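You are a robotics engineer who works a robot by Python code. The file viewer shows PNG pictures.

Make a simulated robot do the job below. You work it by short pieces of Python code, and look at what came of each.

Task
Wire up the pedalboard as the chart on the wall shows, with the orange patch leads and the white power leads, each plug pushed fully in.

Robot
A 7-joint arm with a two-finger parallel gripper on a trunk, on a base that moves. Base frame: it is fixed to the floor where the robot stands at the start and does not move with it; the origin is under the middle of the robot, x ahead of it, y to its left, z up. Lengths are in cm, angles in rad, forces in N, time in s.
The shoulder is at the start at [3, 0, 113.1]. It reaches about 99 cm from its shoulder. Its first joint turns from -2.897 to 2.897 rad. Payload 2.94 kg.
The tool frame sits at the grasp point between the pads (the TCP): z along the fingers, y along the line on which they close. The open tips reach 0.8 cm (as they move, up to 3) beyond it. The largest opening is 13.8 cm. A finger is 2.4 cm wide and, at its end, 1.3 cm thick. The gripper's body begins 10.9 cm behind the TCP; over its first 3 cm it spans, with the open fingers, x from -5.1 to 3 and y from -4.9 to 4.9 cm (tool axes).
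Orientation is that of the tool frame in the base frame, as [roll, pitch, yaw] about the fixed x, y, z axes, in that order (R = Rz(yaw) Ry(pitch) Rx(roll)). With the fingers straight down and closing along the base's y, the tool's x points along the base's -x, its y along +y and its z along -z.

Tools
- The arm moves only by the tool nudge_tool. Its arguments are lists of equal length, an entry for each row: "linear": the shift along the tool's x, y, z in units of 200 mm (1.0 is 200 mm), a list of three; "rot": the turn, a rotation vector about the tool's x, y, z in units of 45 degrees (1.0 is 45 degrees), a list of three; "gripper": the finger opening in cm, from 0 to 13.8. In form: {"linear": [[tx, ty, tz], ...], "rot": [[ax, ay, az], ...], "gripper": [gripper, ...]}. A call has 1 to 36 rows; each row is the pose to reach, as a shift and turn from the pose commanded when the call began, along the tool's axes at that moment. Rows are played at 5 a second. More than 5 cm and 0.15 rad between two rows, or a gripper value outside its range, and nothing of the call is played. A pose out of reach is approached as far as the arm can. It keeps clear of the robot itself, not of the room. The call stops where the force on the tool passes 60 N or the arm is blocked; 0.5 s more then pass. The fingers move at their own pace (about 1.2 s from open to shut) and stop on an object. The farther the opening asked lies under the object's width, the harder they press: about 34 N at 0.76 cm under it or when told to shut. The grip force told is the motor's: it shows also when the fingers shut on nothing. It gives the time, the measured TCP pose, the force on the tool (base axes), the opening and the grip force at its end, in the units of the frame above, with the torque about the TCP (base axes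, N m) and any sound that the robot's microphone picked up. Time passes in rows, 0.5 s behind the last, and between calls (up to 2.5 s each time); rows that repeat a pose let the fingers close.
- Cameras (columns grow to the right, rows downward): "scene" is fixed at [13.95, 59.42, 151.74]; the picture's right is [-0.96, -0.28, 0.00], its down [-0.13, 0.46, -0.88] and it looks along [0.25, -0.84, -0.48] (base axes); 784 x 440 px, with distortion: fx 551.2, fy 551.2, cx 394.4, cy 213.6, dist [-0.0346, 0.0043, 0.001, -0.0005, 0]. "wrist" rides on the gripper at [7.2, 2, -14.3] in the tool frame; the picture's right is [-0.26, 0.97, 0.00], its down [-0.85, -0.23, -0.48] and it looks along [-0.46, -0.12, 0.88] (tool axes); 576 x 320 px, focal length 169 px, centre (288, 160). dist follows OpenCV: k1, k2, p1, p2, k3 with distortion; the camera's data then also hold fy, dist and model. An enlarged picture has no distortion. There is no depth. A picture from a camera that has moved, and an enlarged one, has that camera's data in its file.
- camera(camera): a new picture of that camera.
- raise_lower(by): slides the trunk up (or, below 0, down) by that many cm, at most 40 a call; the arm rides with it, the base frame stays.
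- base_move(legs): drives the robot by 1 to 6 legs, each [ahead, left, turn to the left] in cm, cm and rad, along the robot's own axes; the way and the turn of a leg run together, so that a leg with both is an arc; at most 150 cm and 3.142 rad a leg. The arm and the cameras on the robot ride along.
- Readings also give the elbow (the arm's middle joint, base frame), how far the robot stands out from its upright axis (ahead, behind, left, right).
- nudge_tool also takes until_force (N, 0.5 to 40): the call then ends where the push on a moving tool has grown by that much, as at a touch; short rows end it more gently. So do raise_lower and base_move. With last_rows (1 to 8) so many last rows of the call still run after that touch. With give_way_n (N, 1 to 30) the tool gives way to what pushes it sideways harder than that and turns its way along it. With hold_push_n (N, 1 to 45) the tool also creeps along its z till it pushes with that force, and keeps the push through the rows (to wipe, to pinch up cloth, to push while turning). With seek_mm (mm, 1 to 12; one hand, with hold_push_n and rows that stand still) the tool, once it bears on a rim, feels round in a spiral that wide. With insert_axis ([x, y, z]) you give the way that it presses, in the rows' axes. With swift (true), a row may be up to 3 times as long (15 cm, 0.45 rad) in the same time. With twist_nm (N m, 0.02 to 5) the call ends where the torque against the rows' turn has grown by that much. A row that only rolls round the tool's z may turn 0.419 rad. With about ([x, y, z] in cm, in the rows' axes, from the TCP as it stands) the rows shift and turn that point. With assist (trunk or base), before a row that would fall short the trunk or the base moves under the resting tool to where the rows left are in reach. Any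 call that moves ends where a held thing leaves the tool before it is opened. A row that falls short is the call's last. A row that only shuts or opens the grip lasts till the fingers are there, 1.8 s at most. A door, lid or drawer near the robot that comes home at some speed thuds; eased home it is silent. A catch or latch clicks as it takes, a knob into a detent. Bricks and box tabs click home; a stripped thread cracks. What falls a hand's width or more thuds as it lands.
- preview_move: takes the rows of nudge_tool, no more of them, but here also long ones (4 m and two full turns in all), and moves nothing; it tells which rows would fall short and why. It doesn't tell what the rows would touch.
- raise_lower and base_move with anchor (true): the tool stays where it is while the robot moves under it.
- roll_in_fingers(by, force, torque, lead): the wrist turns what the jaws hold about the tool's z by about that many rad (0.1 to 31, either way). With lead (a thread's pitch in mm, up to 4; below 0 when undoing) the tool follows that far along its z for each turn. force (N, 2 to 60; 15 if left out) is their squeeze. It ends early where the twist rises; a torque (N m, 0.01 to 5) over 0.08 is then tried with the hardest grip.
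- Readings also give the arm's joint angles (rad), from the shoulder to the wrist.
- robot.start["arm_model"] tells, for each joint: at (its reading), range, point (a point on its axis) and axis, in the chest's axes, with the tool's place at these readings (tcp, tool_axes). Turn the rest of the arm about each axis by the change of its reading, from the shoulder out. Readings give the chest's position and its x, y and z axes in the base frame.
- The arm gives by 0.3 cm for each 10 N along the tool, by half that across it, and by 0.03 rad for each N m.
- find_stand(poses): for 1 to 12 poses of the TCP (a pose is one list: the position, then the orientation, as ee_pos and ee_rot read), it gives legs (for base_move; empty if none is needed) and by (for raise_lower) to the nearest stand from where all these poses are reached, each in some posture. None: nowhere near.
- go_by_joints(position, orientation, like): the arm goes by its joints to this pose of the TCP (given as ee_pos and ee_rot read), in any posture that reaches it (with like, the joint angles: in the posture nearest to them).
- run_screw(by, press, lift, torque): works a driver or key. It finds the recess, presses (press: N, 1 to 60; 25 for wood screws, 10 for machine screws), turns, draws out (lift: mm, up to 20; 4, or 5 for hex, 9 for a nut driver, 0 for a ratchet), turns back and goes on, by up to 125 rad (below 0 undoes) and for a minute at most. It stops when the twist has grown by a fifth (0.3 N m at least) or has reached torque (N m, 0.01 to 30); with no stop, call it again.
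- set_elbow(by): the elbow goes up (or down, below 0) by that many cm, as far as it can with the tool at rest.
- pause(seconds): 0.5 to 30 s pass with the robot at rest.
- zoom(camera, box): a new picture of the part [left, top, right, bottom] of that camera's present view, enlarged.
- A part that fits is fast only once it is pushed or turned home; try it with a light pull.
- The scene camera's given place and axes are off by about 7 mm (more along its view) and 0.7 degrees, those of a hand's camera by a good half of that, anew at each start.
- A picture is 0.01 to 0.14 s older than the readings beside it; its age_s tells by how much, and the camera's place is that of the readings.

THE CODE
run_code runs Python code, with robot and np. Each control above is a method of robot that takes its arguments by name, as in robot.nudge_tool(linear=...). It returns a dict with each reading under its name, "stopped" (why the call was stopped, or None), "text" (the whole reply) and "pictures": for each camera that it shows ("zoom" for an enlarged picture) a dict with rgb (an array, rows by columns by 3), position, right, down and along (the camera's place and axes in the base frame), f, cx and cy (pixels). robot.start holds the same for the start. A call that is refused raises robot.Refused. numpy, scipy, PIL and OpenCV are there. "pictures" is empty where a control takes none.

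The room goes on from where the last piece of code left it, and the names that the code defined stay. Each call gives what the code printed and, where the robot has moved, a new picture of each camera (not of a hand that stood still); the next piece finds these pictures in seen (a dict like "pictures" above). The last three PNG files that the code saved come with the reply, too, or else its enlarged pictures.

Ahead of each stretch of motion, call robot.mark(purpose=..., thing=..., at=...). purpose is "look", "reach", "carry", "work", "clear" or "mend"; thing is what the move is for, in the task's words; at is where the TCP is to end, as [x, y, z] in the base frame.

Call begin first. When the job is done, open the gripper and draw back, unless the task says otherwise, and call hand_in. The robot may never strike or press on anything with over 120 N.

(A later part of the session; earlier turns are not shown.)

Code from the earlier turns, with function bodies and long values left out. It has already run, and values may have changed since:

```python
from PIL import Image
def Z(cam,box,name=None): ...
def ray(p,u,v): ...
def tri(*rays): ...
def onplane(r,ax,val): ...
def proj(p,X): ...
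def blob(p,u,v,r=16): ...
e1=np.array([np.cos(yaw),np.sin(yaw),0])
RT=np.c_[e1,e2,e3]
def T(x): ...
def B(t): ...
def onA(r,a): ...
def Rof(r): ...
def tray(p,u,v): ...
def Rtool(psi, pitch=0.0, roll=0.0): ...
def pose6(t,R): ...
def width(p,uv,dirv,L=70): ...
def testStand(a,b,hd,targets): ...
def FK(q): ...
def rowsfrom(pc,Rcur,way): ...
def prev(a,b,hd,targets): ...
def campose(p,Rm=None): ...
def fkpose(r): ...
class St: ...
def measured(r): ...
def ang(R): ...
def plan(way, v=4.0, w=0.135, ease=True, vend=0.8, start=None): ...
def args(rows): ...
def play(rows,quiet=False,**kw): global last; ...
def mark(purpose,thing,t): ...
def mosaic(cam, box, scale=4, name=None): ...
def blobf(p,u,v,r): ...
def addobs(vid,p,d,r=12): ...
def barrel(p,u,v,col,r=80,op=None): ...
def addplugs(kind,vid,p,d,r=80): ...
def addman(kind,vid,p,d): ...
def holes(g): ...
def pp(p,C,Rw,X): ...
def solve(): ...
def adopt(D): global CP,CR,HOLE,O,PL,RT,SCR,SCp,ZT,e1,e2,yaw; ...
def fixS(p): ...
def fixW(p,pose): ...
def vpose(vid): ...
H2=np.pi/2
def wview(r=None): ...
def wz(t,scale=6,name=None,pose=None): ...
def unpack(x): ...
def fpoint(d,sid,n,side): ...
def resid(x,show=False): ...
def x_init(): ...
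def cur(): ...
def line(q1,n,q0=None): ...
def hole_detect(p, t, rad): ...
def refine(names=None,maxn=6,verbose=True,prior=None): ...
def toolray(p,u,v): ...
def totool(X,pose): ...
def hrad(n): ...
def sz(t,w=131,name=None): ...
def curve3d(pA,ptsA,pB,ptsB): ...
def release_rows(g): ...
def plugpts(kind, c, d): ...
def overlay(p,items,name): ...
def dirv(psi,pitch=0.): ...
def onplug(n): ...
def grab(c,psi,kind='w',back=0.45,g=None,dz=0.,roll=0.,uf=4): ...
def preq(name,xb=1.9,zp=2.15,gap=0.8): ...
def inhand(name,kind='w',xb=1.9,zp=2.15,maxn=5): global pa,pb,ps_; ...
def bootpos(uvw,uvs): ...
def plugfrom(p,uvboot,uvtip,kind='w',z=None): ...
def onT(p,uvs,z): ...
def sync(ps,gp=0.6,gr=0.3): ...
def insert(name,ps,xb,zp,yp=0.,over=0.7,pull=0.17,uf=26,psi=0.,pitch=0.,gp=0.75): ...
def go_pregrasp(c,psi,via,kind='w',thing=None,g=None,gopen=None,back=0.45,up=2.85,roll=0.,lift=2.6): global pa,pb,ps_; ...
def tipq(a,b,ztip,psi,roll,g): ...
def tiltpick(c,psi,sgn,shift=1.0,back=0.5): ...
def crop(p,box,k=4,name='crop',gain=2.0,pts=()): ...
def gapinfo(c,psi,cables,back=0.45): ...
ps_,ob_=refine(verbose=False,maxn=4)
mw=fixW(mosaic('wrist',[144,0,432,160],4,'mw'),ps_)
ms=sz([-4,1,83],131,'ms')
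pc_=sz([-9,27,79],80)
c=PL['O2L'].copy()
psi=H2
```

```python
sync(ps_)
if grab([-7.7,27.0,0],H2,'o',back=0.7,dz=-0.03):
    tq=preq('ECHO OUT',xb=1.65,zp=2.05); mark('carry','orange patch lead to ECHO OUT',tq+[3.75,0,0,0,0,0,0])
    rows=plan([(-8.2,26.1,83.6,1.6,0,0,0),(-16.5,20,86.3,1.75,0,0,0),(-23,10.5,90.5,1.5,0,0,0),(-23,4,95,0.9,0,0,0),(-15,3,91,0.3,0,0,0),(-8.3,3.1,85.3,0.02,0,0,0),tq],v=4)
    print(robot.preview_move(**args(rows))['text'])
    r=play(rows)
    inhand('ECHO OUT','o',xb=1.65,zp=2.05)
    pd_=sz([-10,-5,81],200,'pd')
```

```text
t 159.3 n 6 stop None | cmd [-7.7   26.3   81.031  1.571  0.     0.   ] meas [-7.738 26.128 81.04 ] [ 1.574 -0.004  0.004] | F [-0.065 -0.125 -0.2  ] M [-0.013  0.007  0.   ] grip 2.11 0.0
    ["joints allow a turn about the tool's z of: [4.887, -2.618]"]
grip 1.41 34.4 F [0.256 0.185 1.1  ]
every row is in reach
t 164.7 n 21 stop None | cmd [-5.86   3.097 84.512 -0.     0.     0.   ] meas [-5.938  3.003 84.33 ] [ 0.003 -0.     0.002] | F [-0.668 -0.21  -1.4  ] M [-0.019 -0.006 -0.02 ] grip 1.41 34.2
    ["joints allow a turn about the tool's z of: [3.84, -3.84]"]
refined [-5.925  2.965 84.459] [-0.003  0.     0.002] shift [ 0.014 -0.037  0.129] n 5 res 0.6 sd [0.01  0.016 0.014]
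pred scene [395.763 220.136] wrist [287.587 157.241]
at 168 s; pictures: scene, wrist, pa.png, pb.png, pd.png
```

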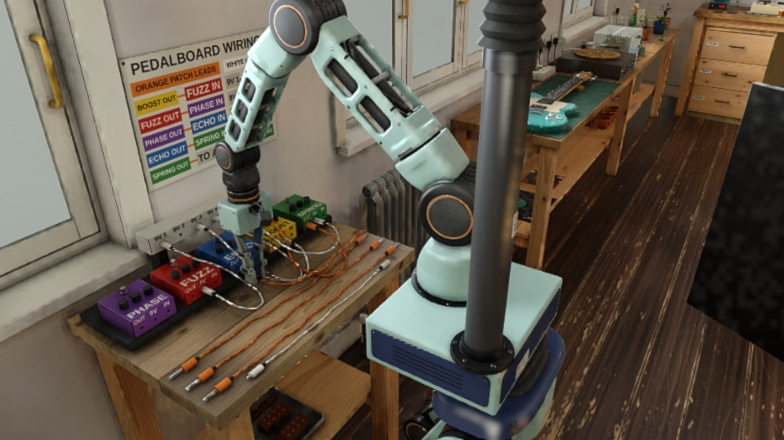

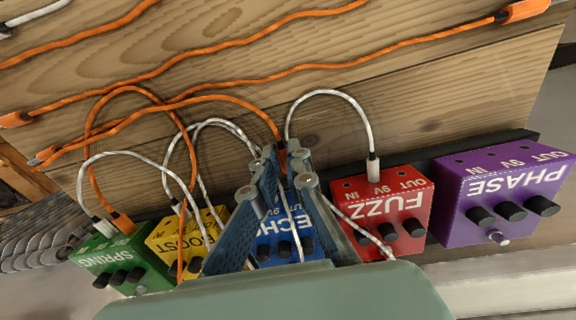

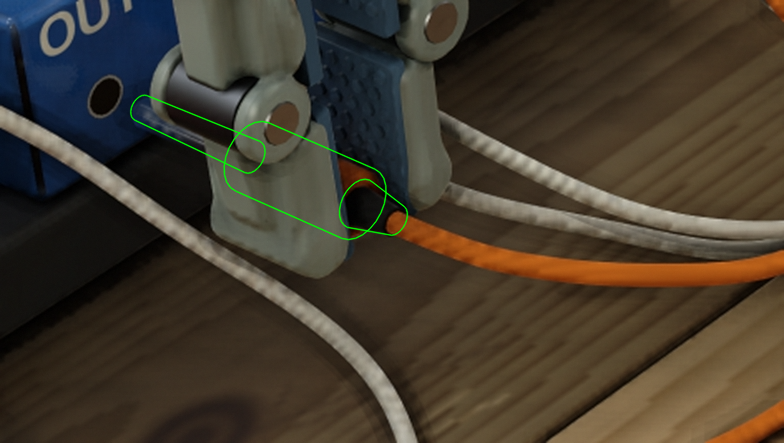

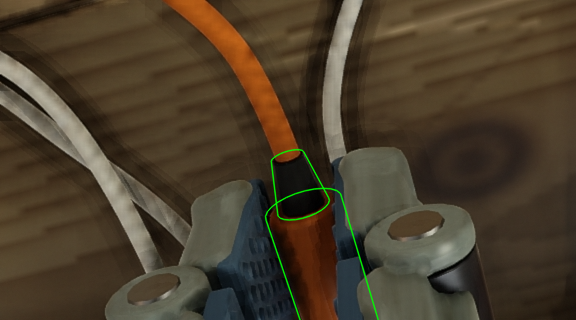

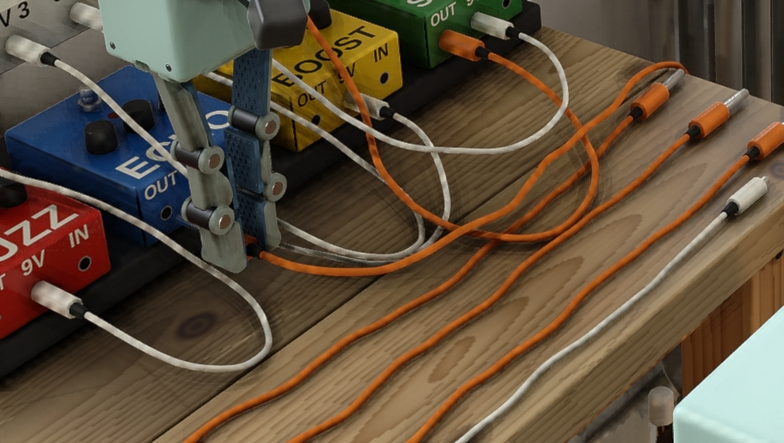

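```python
pa=sz([-11,-24,79.5],100,'pa')
mw=fixW(mosaic('wrist',[0,60,288,220],4,'mw'),ps_)
print(onT(pa,[(392,221)],ZT+0.3))
```

```text
[[-10.044 -25.191  78.601]]
at 168 s; pictures: pa.png, mw.png
```

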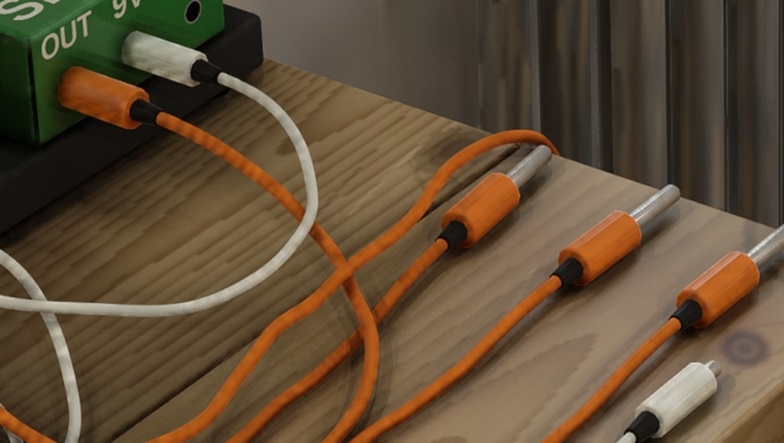

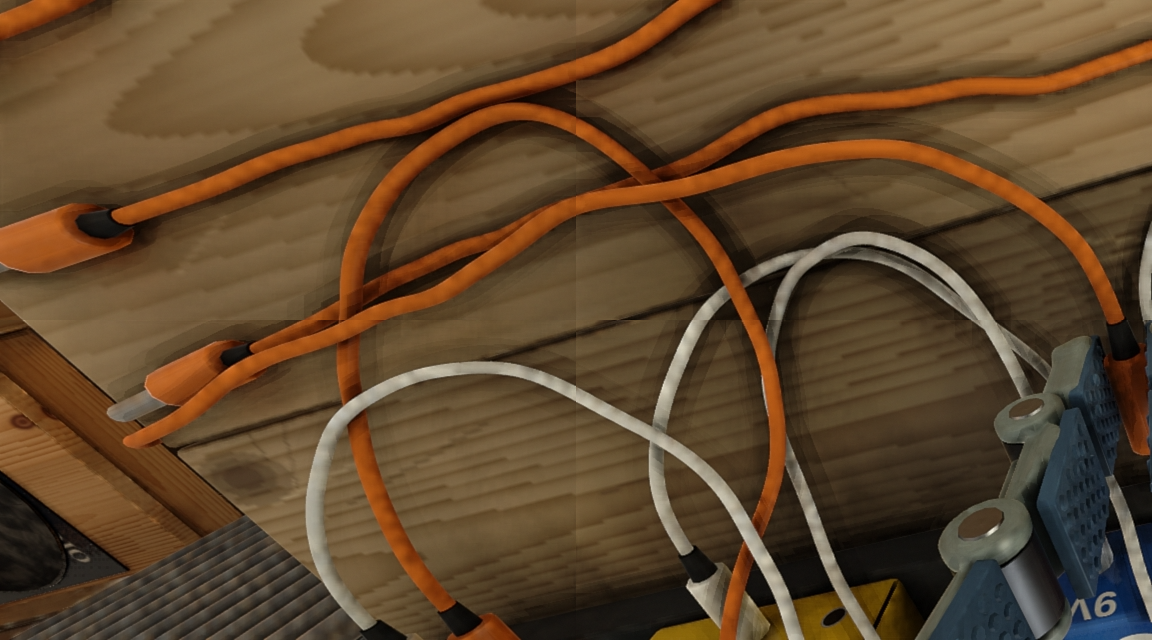

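```python
sync(ps_)
mark('mend','orange patch lead',[-19.45,-28.5,124])
rows=plan([(-7.5,3,87,0.1,0,0,0),(-9,1.5,95,0.45,0,0,0),(-11,-7,107,1.0,0,0,0),(-12.5,-19,116.5,1.45,0,0,0),(-14.5,-28,121,H2,0,0,0),(-19.45,-28.8,124,H2,0,0,0)],v=3.5)
print(len(rows),robot.preview_move(**args(rows))['text'])
r=play(rows)
pa=sz([-16,-28,82],131,'pa'); pb=wz([-19,-31,79],3,'pb')
```

```text
19 every row is in reach
t 171.9 n 19 stop None | cmd [-19.45  -28.8   124.      1.571   0.      0.   ] meas [-19.36  -28.819 123.98 ] [1.571 0.003 0.003] | F [ 0.758 -0.076 -0.3  ] M [-0.032  0.001  0.01 ] grip 1.41 33.8
    ["joints allow a turn about the tool's z of: [5.934, -0.698]"]
at 173 s; pictures: scene, wrist, pa.png, pb.png
```

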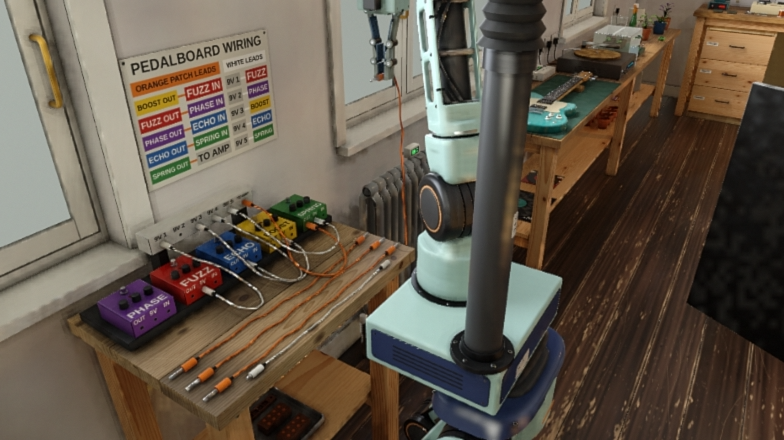

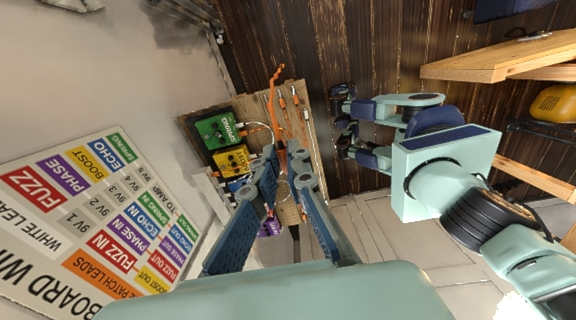

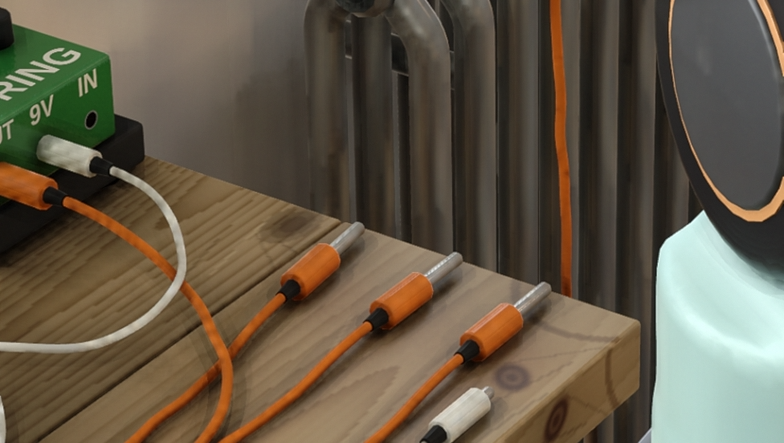

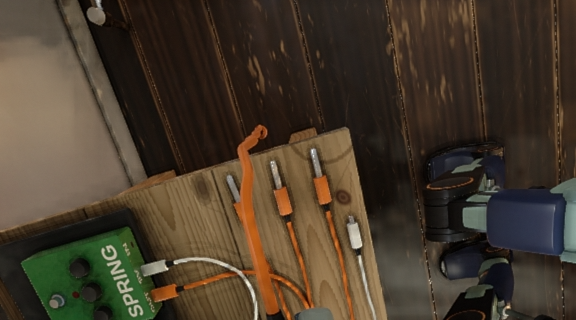

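```python
for uv in [(567,290),(563,150),(557,10)]: print(tri(ray(pb,262,132),ray(pa,*uv))[0],T(tri(ray(pb,262,132),ray(pa,*uv))[0]),tri(ray(pb,262,132),ray(pa,*uv))[1])
print(onT(pb,[(262,132)],72))
pc_=sz([-19,-33,110],260,'pc'); pb2=wz([-19,-36,75],6,'pb')
```

```text
[ 48.48  -62.889  75.988] [-18.339 -35.101  75.988] [1.6728708699486283, 1.6728708699486332]
[ 48.257 -62.878  83.08 ] [-18.555 -35.158  83.08 ] [1.2526885172484414, 1.2526885172484505]
[ 48.085 -62.855  89.849] [-18.726 -35.187  89.849] [0.8093710927551299, 0.8093710927551326]
[[-16.541 -34.141  72.   ]]
at 177 s; pictures: pc.png, pb.png
```

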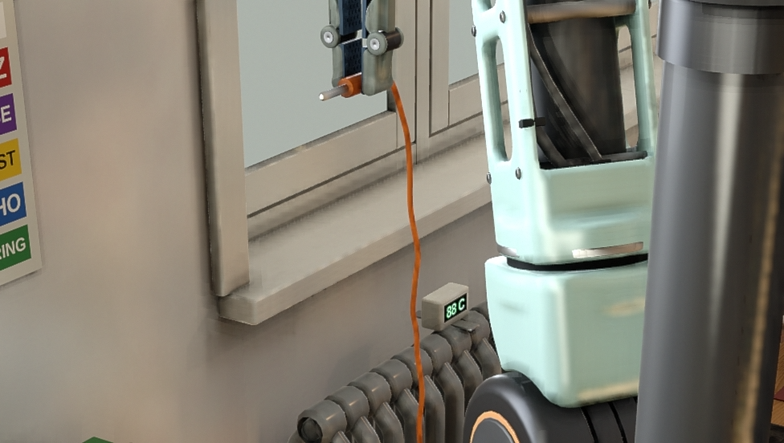

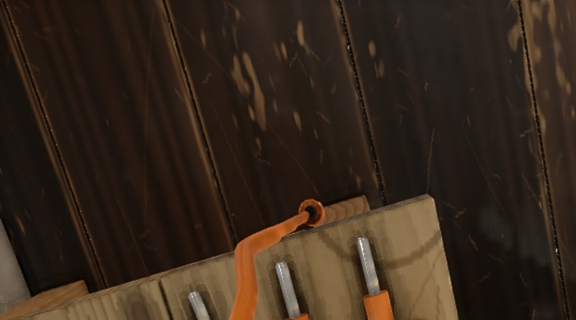

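```python
print(onT(pb2,[(311,212)],72.5))
pb3=wz([-19,-36,75],6,'pb'); pa=sz([-19,-30,82],100,'pa')
```

```text
[[-19.358 -32.968  72.5  ]]
at 180 s; pictures: pb.png, pa.png
```

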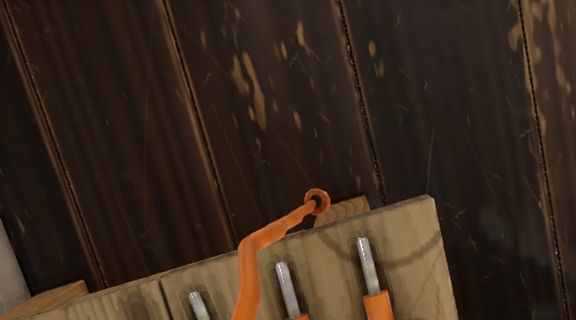

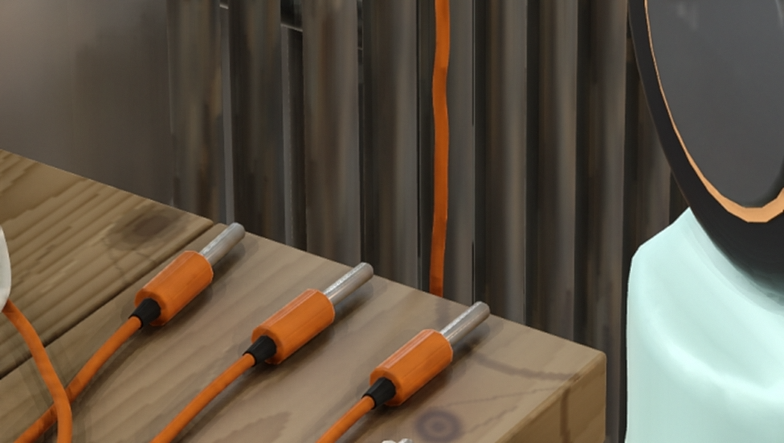

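```python
def hangpos():
    p=wz([-19,-36,75],6); im=p['rgb'].astype(float); m=(im[...,0]>1.7*im[...,1])&(im[...,0]>110)&(im[...,0]>3*im[...,2]); m[262:]=False
    yy,xx=np.nonzero(m); j=np.argmax(xx-0.6*yy); return onT(p,[(xx[j]-10,yy[j]+7)],72.5)[0],p
for i in range(8):
    x,p=hangpos(); print(x)
Image.fromarray(p['rgb']).save('pb.png')
```

```text
[-19.247 -34.695  72.5  ]
[-19.247 -34.695  72.5  ]
[-19.179 -34.876  72.5  ]
[-19.22  -34.811  72.5  ]
[-19.22  -34.811  72.5  ]
[-19.247 -34.695  72.5  ]
[-19.247 -34.695  72.5  ]
[-19.22  -34.811  72.5  ]
at 182 s; pictures: pb.png
```

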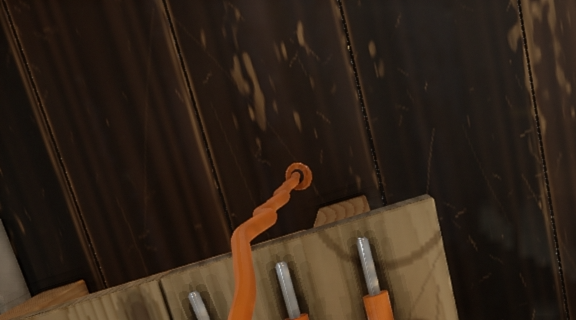

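```python
mark('mend','orange patch lead',[-19.45,35.5,89])
A_=-19.45
rows=plan([(A_,-20,125.5,H2,0,0,0),(A_,-9,130,H2,0,0,0),(A_,0,129,H2,0,0,0),(A_,10,120,H2,0,0,0),(A_,23,104,H2,0,0,0),(A_,31,93,H2,0,0,0)],v=3.0,vend=1.2)
print(len(rows),robot.preview_move(**args(rows))['text'])
r=play(rows)
pa=sz([-19,-20,79.5],110,'pa'); pd_=sz([-15,0,82],260,'pd')
```

```text
27 every row is in reach
t 187.7 n 27 stop None | cmd [-19.45   31.     93.      1.571   0.      0.   ] meas [-19.497  30.984  93.07 ] [1.571 0.003 0.003] | F [0.046 0.853 0.1  ] M [-0.019  0.026  0.   ] grip 1.41 33.7
    ["joints allow a turn about the tool's z of: [4.712, -2.967]"]
at 188 s; pictures: scene, wrist, pa.png, pd.png
```

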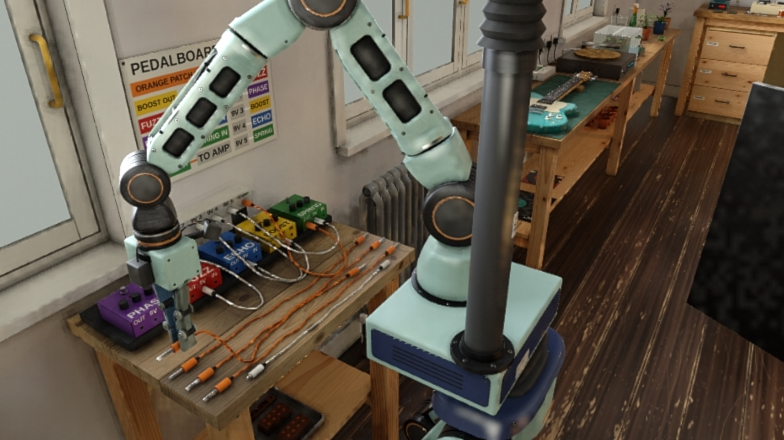

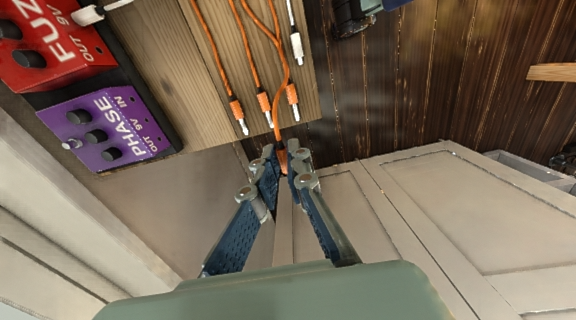

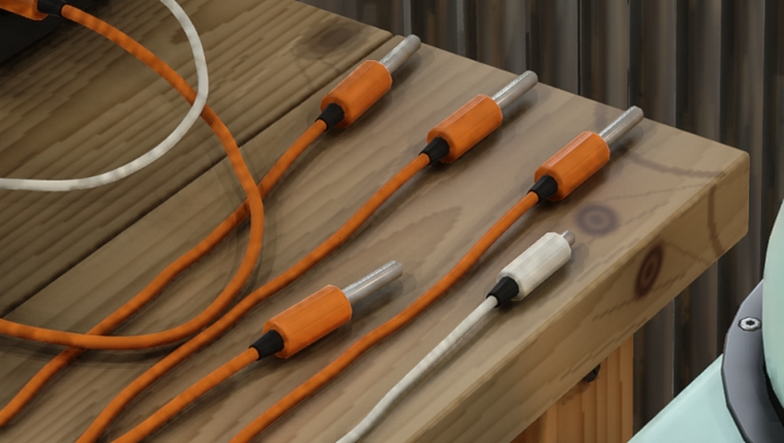

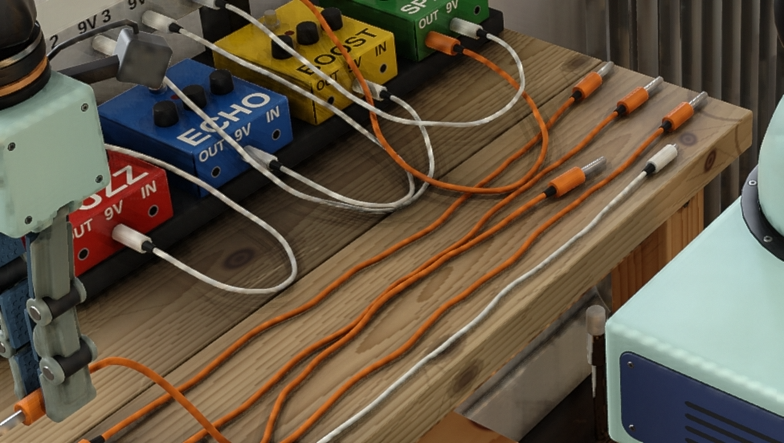

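```python
c,psi=plugfrom(pa,(254,353),(399,268),'o')
print(onT(pa,[(340,236),(300,267),(250,301),(200,341)],ZT+0.25),onT(pa,[(450,276),(400,319),(350,354),(300,391)],ZT+0.25))
tq=preq('PHASE OUT',xb=1.65,zp=2.05); mark('carry','orange patch lead to PHASE OUT',tq+[3.75,0,0,0,0,0,0])
r=play(plan([(-17.5,34,90.5,1.35,0,0,0),(-13,33.5,88.5,0.85,0,0,0),(-9,30,86.3,0.35,0,0,0),(-7.2,27.8,84.7,0.03,0,0,0),tq],v=3.0))
inhand('PHASE OUT','o',xb=1.65,zp=2.05)
pd_=sz([-15,0,81],260,'pd')
```

```text
plug [-19.769 -14.144  79.001] psi -1.726 len 6.69
[[-17.174 -19.465  78.551]
 [-17.182 -17.186  78.551]
 [-17.019 -14.639  78.551]
 [-17.077 -11.888  78.551]] [[-21.757 -19.498  78.551]
 [-21.843 -16.5    78.551]
 [-21.655 -13.969  78.551]
 [-21.54  -11.417  78.551]]
t 190.9 n 13 stop None | cmd [-5.86  27.482 84.512 -0.     0.     0.   ] meas [-5.714 27.624 84.39 ] [ 0.003 -0.     0.003] | F [-0.627  0.327  0.4  ] M [-0.019 -0.006  0.01 ] grip 1.41 34.1
    ["joints allow a turn about the tool's z of: [3.142, -4.189]"]
refined [-5.776 27.506 84.511] [0.002 0.    0.001] shift [-0.062 -0.119  0.121] n 3 res 0.2 sd [0.045 0.039 0.055]
pred scene [411.281 212.085] wrist [287.587 157.241]
at 191 s; pictures: scene, wrist, pa.png, pb.png, pd.png
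```

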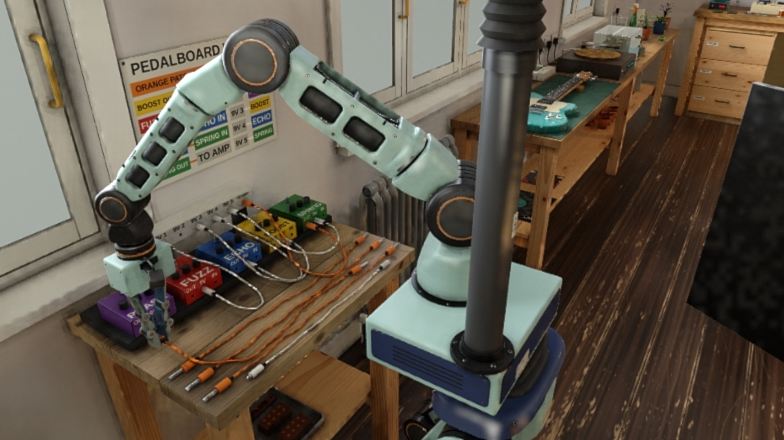

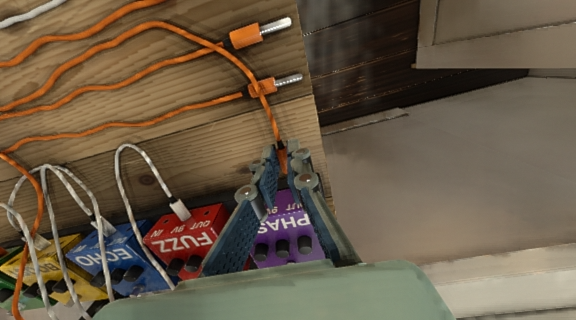

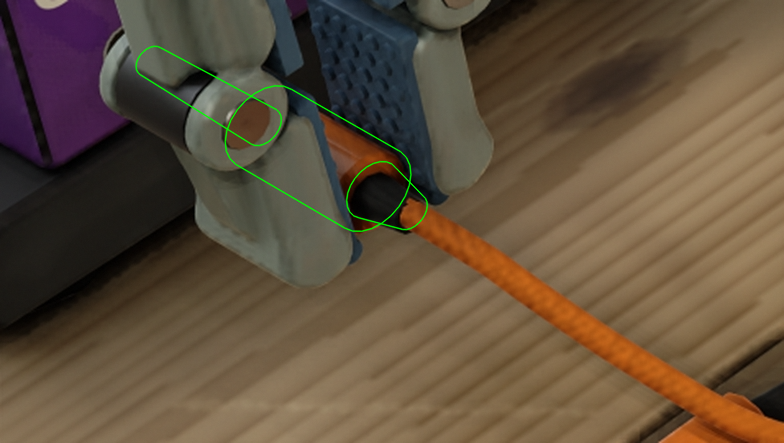

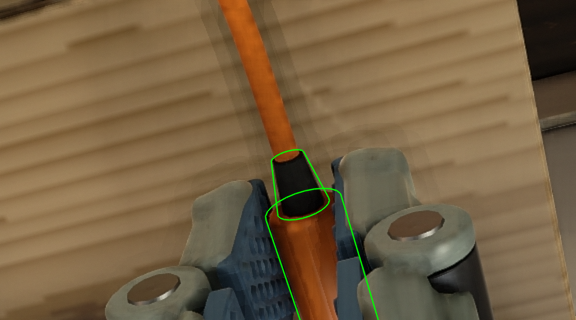

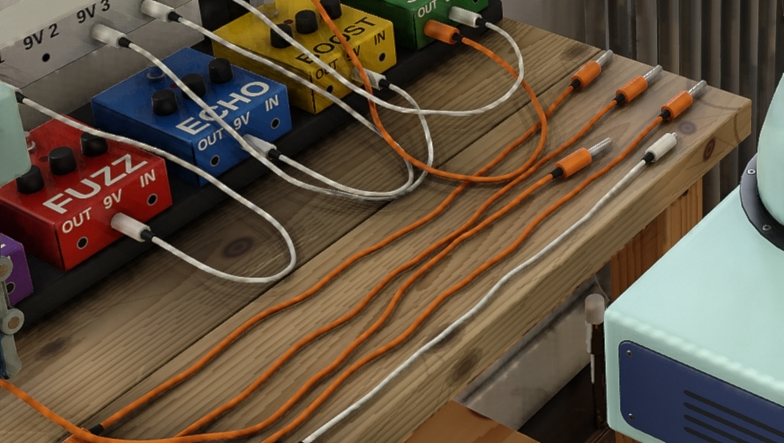

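```python
bt=bootpos((287,155),(411,214))
r=insert('PHASE OUT',ps_,bt[0],bt[2],gp=0.6)
ps_,ob_=refine(verbose=False,maxn=4)
pa=sz([-19,-14,79.3],80,'pa'); pc_=sz([-13,24,80],110,'pc')
```

```text
boot in tool [1.681 0.013 2.061] miss 0.014
t 194.4 n 17 stop None | cmd [-2.249 27.482 84.522  0.     0.     0.   ] meas [-2.09  27.401 84.5  ] [ 0.    -0.003  0.002] | F [ 2.819 -1.63  -3.1  ] M [0.023 0.06  0.   ] grip 1.41 33.9
    ['mean force: [1.69, -1.18, -3.47]', "joints allow a turn about the tool's z of: [3.142, -4.014]", 'heard: snap']
expected TCP a -2.079239681547958
refined [-2.108 27.478 84.544] [-0.001 -0.003  0.001] shift [-0.018  0.077  0.044] n 3 res 0.4 sd [0.029 0.027 0.044]
at 194 s; pictures: scene, wrist, pa.png, pc.png
```

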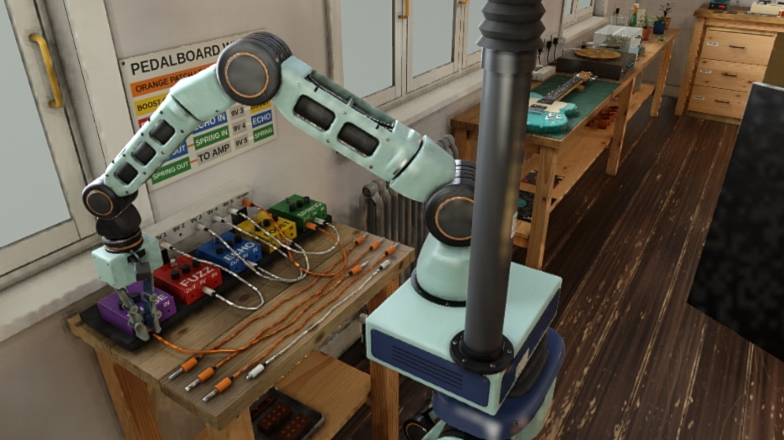

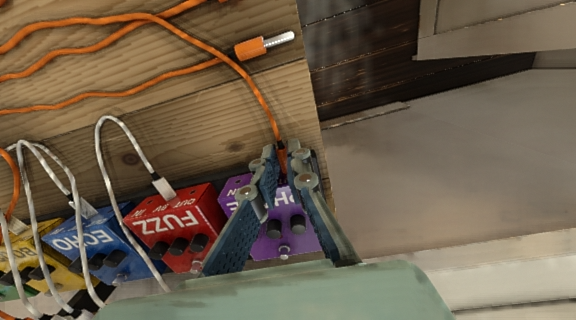

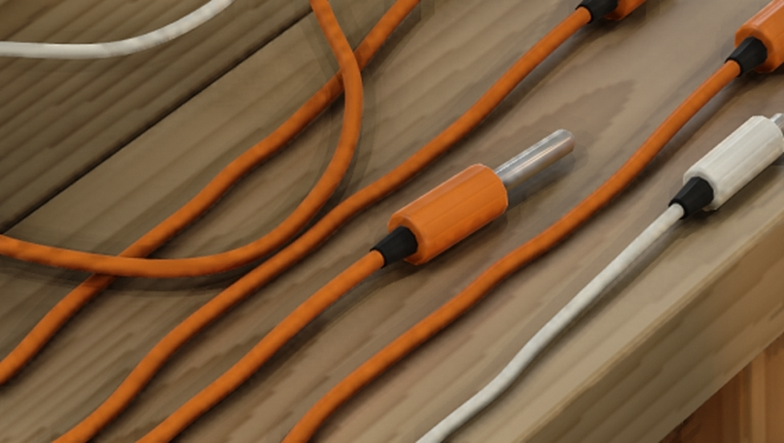

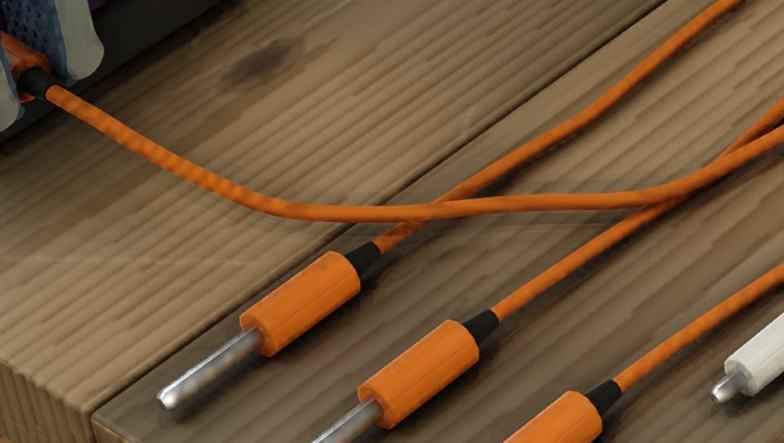

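```python
c0,psi0=plugfrom(pa,(378,258),(572,137),'o')
c4=onT(pa,[(480,110),(430,152),(380,188),(330,222),(280,260),(230,295)],ZT+0.25); c5=onT(pa,[(620,181),(570,222),(520,257),(470,293),(420,332),(370,370)],ZT+0.25)
for p_ in (psi0,-1.65,-1.6): print(p_); gapinfo(c0,p_,[c4,c5])
```

```text
plug [-19.67  -15.297  79.001] psi -1.692 len 6.82
-1.6917896963591241
   lateral at -1.2,0,1.2: [2.426 2.5   2.582]
   lateral at -1.2,0,1.2: [-2.23  -2.152 -2.085]
-1.65
   lateral at -1.2,0,1.2: [2.485 2.515 2.544]
   lateral at -1.2,0,1.2: [-2.153 -2.13  -2.114]
-1.6
   lateral at -1.2,0,1.2: [2.562 2.539 2.504]
   lateral at -1.2,0,1.2: [-2.071 -2.108 -2.154]
at 194 s; pictures: none, as the robot has not moved
```

```python
psi=-1.65
go_pregrasp(c0,psi,[(-8,20,91,-0.35),(-16,2,92,-1.05),(-19.4,-12,87.5,-1.55)],kind='o',g=1.9,gopen=1.95,back=0.55)
overlay(pb,[('o',B(c0),dirv(psi0))],'pb')
```

```text
t 198.9 n 17 stop None | cmd [-19.627 -14.749  83.911  -1.65    0.      0.   ] meas [-19.77  -14.849  83.89 ] [-1.65  -0.003 -0.002] | F [-0.622  0.643 -0.4  ] M [ 0.066 -0.011  0.04 ] grip 1.95 0.0
    ["joints allow a turn about the tool's z of: [2.793, -5.236]"]
refined [-19.787 -14.793  84.018] [-1.651 -0.003 -0.001] shift [-0.017  0.056  0.128] n 2 res 0.4 sd [0.036 0.026 0.047]
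at 199 s; pictures: scene, wrist, pb.png
```

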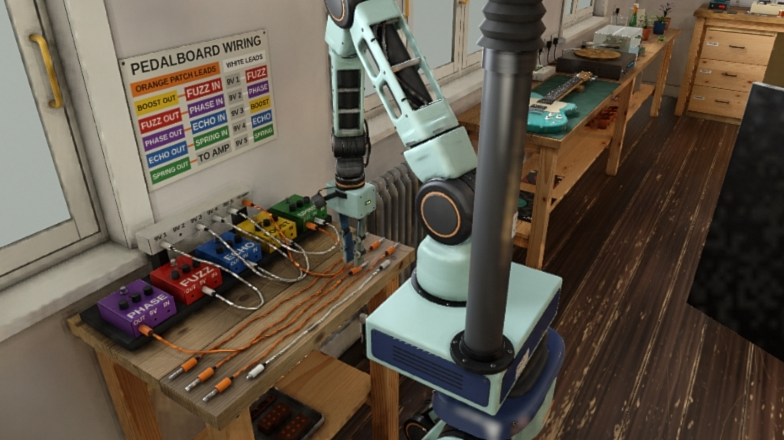

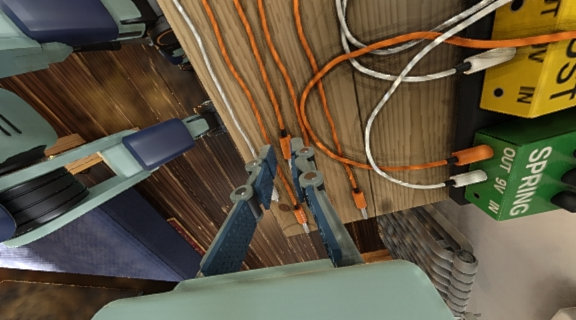

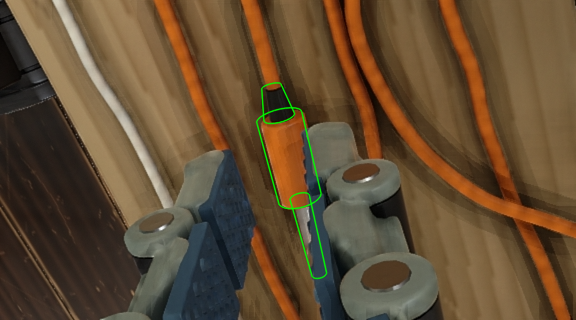

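```python
sync(ps_)
def grab2(c,psi,shift,g1,g2,back=0.55,kind='o'):
    d=np.array([np.cos(psi),np.sin(psi)]);n=np.array([-d[1],d[0]]); g=c[:2]-back*d
    q1=np.array([g[0],g[1],ZT+3.4,psi,0,0,g1]); g_=g+shift*n
    q2=np.array([g_[0],g_[1],ZT+3.3,psi,0,0,g2]); q3=q2.copy();q3[2]=ZT+2.73
    r=play(line(q1,4)+[q2,q2]+line(q3,2,q2),until_force=4)
    if r['stopped'] is not None: return False
    q3[6]=0; r=play([q3],quiet=True); print('grip',r['grip_width'],r['grasp_force'],'F',np.array(r['ft_force'])@RT)
    return abs(r['grip_width']-(1.18 if kind=='w' else 1.39))<0.12
if grab2(c0,psi,0.2,1.9,1.58):
    tq=preq('ECHO IN',xb=1.8,zp=2.05); mark('carry','orange patch lead to ECHO IN',tq+[3.75,0,0,0,0,0,0])
    r=play(plan([(-19.6,-14.3,83.6,-1.6,0,0,0),(-21,-8,88.5,-1.0,0,0,0),(-15,-3.6,88.3,-0.3,0,0,0),(-8.3,-3.1,85.4,-0.02,0,0,0),tq],v=3.5))
    inhand('ECHO IN','o',xb=1.8,zp=2.05)
```

```text
t 201.0 n 8 stop None | cmd [-19.427 -14.765  81.031  -1.65    0.      0.   ] meas [-19.416 -14.842  81.05 ] [-1.65  -0.003 -0.002] | F [-0.717  0.613  0.9  ] M [-0.007 -0.013 -0.02 ] grip 1.49 0.0
    ["joints allow a turn about the tool's z of: [2.793, -5.236]"]
grip 1.37 33.7 F [-0.387 -0.436 -1.1  ]
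t 205.3 n 16 stop None | cmd [-5.71  -3.097 84.512 -0.     0.     0.   ] meas [-5.728 -3.2   84.58 ] [ 0.001  0.004 -0.002] | F [0.733 0.335 0.6  ] M [-0.017 -0.047  0.   ] grip 1.37 34.0
    ["joints allow a turn about the tool's z of: [3.84, -3.665]"]
refined [-5.662 -3.118 84.549] [ 0.001  0.004 -0.001] shift [ 0.066  0.082 -0.031] n 5 res 0.4 sd [0.01  0.014 0.013]
pred scene [394.2   220.816] wrist [285.063 161.342]
at 205 s; pictures: scene, wrist, pa.png, pb.png
```

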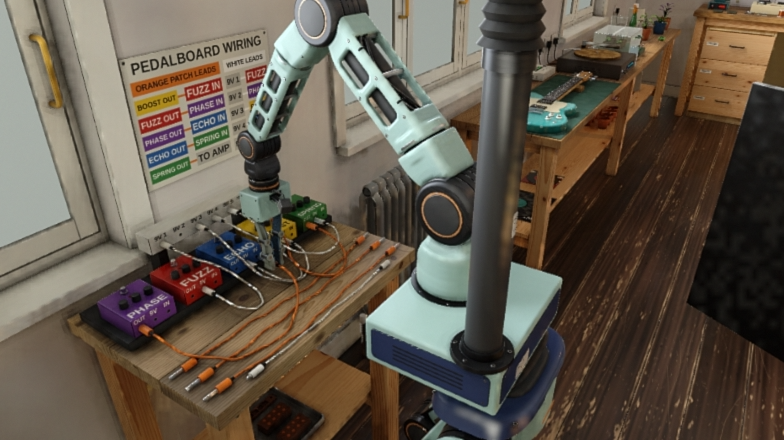

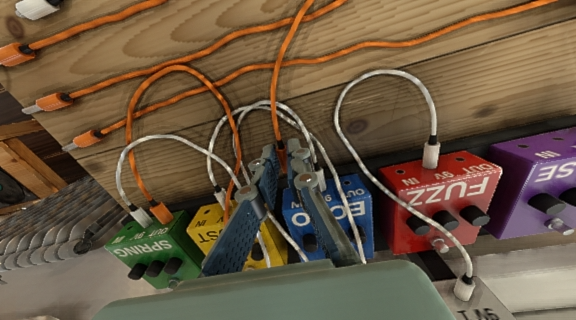

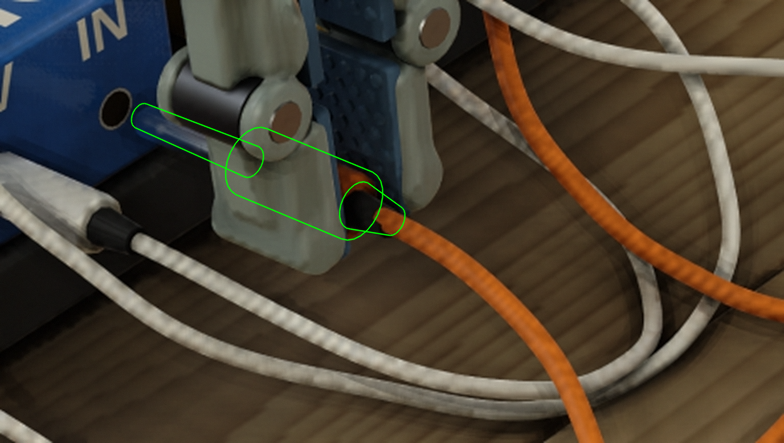

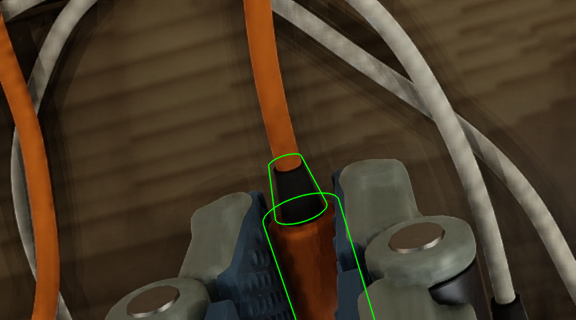

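```python
bt=bootpos((287,167),(387,216))
def pincheck(bt,name='crop'):
    pts=[proj(pa,ps_[0]+ps_[1]@np.array([bt[0]-s,0,bt[2]])) for s in (6.7,6,5)]
    u,v=pts[0]; crop(pa,(int(u-50),int(v-40),int(u+100),int(v+60)),pts=pts,name=name)
pincheck(bt)
```

```text
boot in tool [1.702 0.037 1.957] miss 0.03
at 205 s; pictures: crop.png
```

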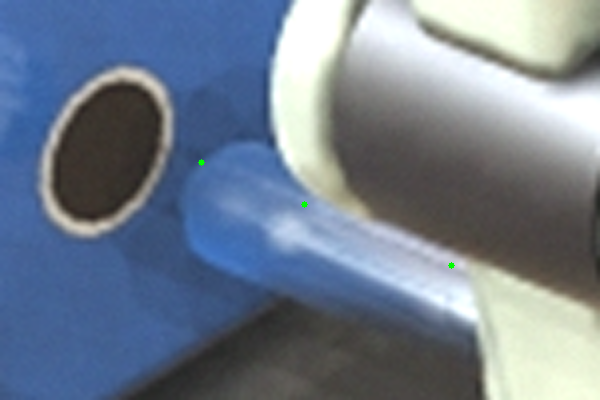

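```python
r=insert('ECHO IN',ps_,bt[0],2.1,gp=0.6)
ps_,ob_=refine(verbose=False,maxn=4)
pa=sz([-12,-25,79.5],90,'pa'); pd_=sz([-15,12,80],200,'pd')
```

```text
t 208.8 n 17 stop None | cmd [-2.228 -3.097 84.562  0.     0.     0.   ] meas [-2.061 -3.126 84.51 ] [-0.001  0.    -0.005] | F [ 4.067 -2.6   -1.6  ] M [-0.037  0.051 -0.09 ] grip 1.37 34.1
    ['mean force: [1.9, -2.7, -1.17]', "joints allow a turn about the tool's z of: [3.84, -3.665]", 'heard: snap']
expected TCP a -2.0583569198879794
refined [-2.082 -3.085 84.545] [-0.001  0.    -0.005] shift [-0.021  0.041  0.035] n 4 res 0.4 sd [0.01  0.012 0.013]
at 209 s; pictures: scene, wrist, pa.png, pd.png
```

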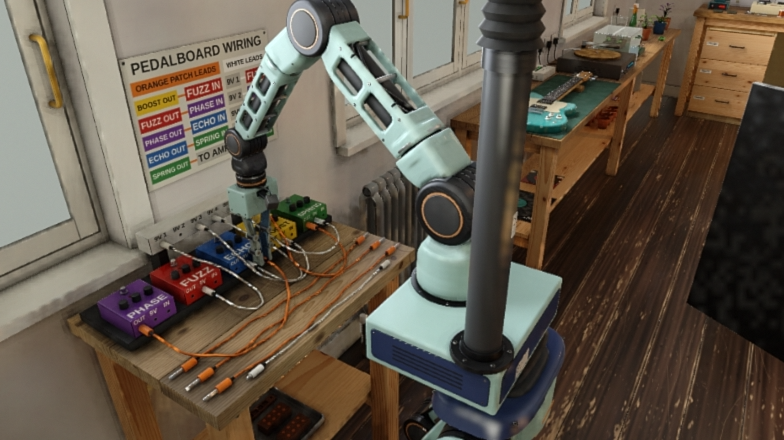

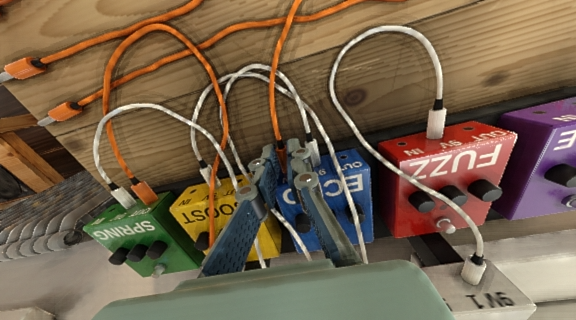

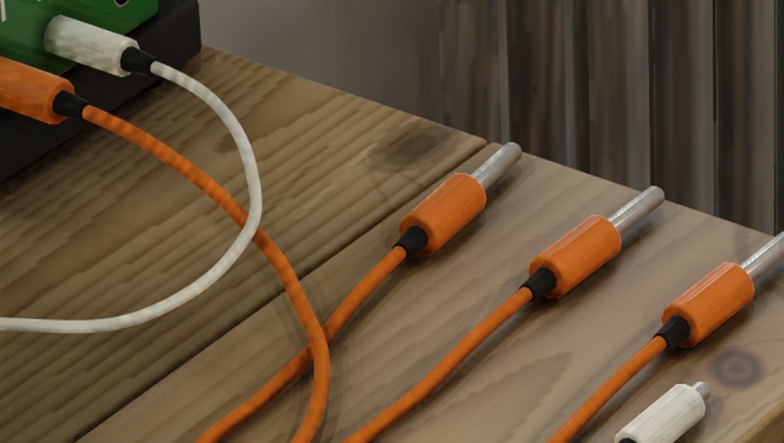

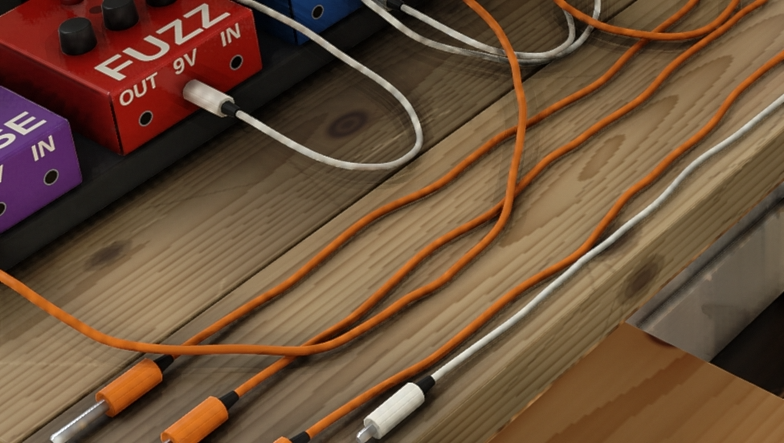

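```python
c,psi=plugfrom(pa,(402,252),(517,148),'o')
go_pregrasp(c,psi,[(-6,-7,92.5,-0.35),(-10.5,-19,92,-1.0),(-12.4,-25.5,87.5,-1.4)],kind='o',g=2.0,gopen=1.88,back=0.5,lift=3.5)
```

```text
plug [-12.517 -26.775  79.001] psi -1.468 len 6.77
t 213.1 n 16 stop None | cmd [-12.569 -26.278  83.911  -1.468   0.      0.   ] meas [-12.506 -26.213  83.75 ] [-1.472 -0.005 -0.003] | F [ 0.286  0.09  -0.7  ] M [0.004 0.022 0.01 ] grip 1.92 0.1
    ["joints allow a turn about the tool's z of: [2.967, -4.712]"]
refined [-12.52  -26.311  83.792] [-1.472 -0.005 -0.002] shift [-0.013 -0.098  0.042] n 1 res 0.1 sd [0.051 0.048 0.074]
at 213 s; pictures: scene, wrist, pb.png
```

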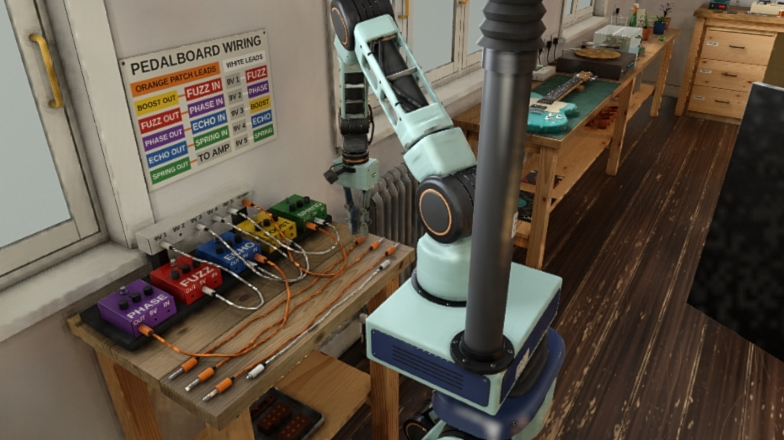

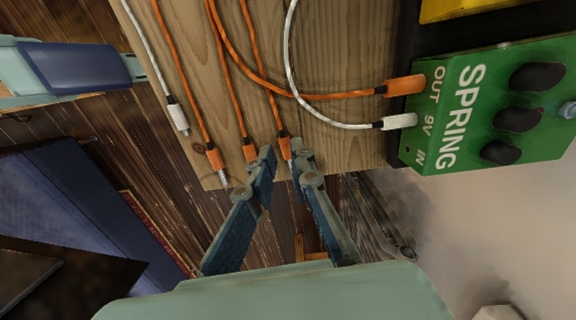

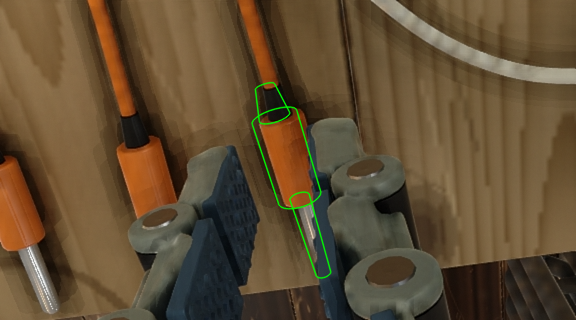

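```python
sync(ps_)
if grab([-12.4,-26.8,0],psi,'o',back=0.5,dz=-0.02):
    tq=preq('SPRING IN',xb=1.85,zp=2.05); mark('carry','orange patch lead to SPRING IN',tq+[3.75,0,0,0,0,0,0])
    r=play(plan([(-12.4,-27.5,83.2,-1.5,0,0,0),(-12.3,-35,84.6,-1.45,0,0,0),(-10.5,-34.5,85.3,-0.85,0,0,0),(-8.7,-30,85,-0.3,0,0,0),(-7.2,-27.8,84.6,-0.03,0,0,0),tq],v=3.0))
    inhand('SPRING IN','o',xb=1.85,zp=2.05)
    pd_=sz([-14,18,80],131,'pd')
```

```text
t 214.9 n 6 stop None | cmd [-12.451 -26.303  81.041  -1.468   0.      0.   ] meas [-12.382 -26.342  81.06 ] [-1.466 -0.002 -0.006] | F [-0.507 -0.055 -0.1  ] M [-0.013 -0.025 -0.01 ] grip 1.92 0.0
    ["joints allow a turn about the tool's z of: [2.967, -4.712]"]
grip 1.38 34.1 F [-0.472  0.166  0.3  ]
t 219.3 n 16 stop None | cmd [ -5.66  -27.482  84.512   0.      0.      0.   ] meas [ -5.566 -27.448  84.51 ] [ 0.003 -0.004 -0.001] | F [ 0.622 -0.643 -0.3  ] M [ 0.013 -0.007  0.03 ] grip 1.38 33.7
    ["joints allow a turn about the tool's z of: [4.189, -3.142]"]
refined [ -5.642 -27.272  84.532] [ 0.004 -0.004 -0.   ] shift [-0.075  0.176  0.022] n 1 res 0.2 sd [0.057 0.043 0.068]
pred scene [391.679 221.904] wrist [290.217 158.696]
at 219 s; pictures: scene, wrist, pa.png, pb.png, pd.png
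```

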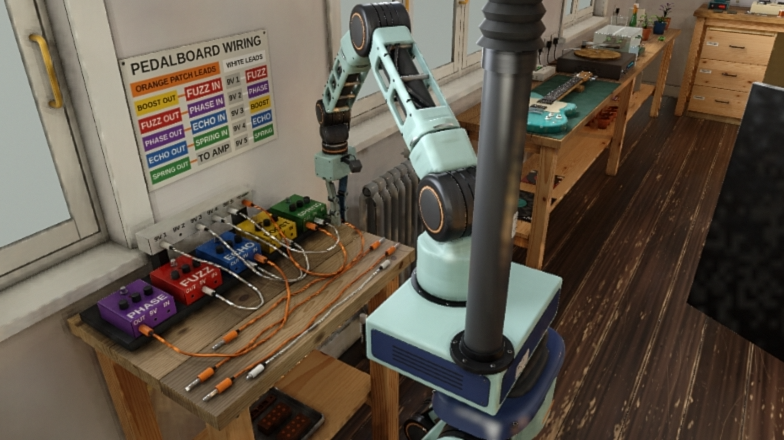

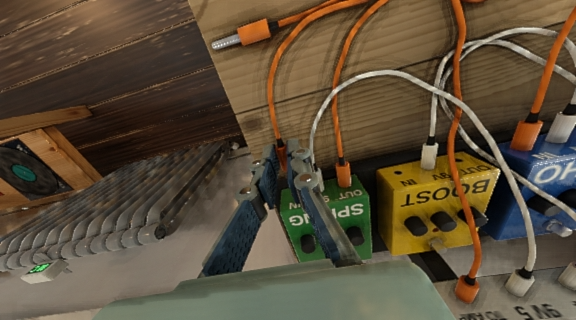

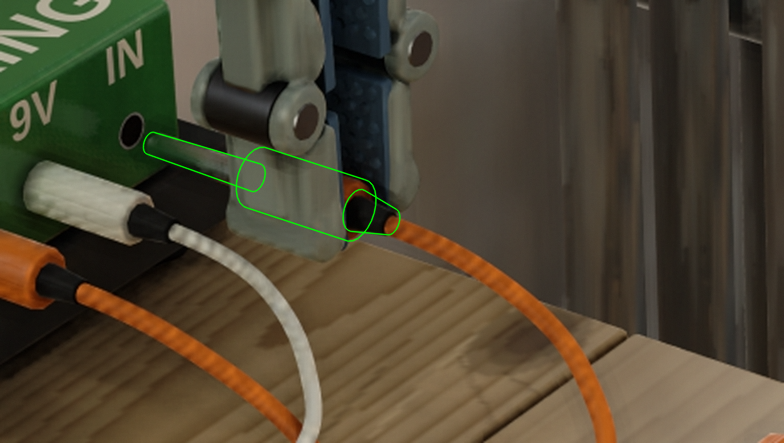

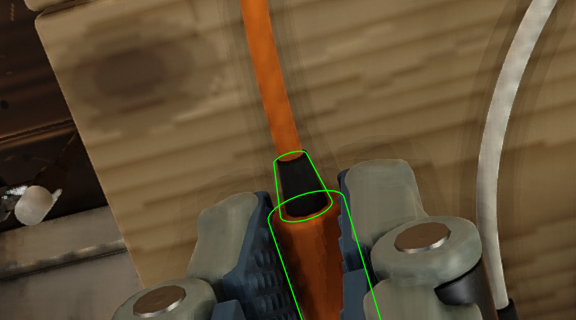

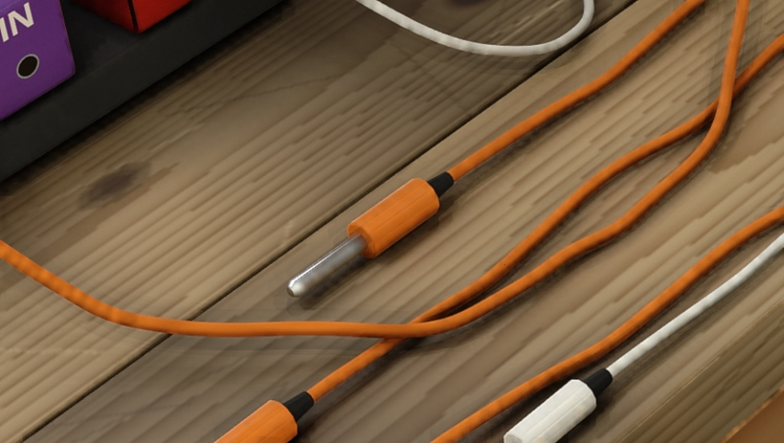

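```python
bt=bootpos((291,156),(391,224)); pincheck(bt)
pe=wz(HOLE['SPRING OUT']+[-2.5,-1,0],6,pose=ps_)
def seated(n): 
    k='w' if '9V' in n else 'o'; return (k,B(HOLE[n]+[-1.4,0,0]),e1)
overlay(pe,[seated('SPRING OUT'),seated('SPRING 9V')],'pe')
```

```text
boot in tool [1.868 0.028 2.087] miss 0.014
at 219 s; pictures: crop.png, pe.png
```

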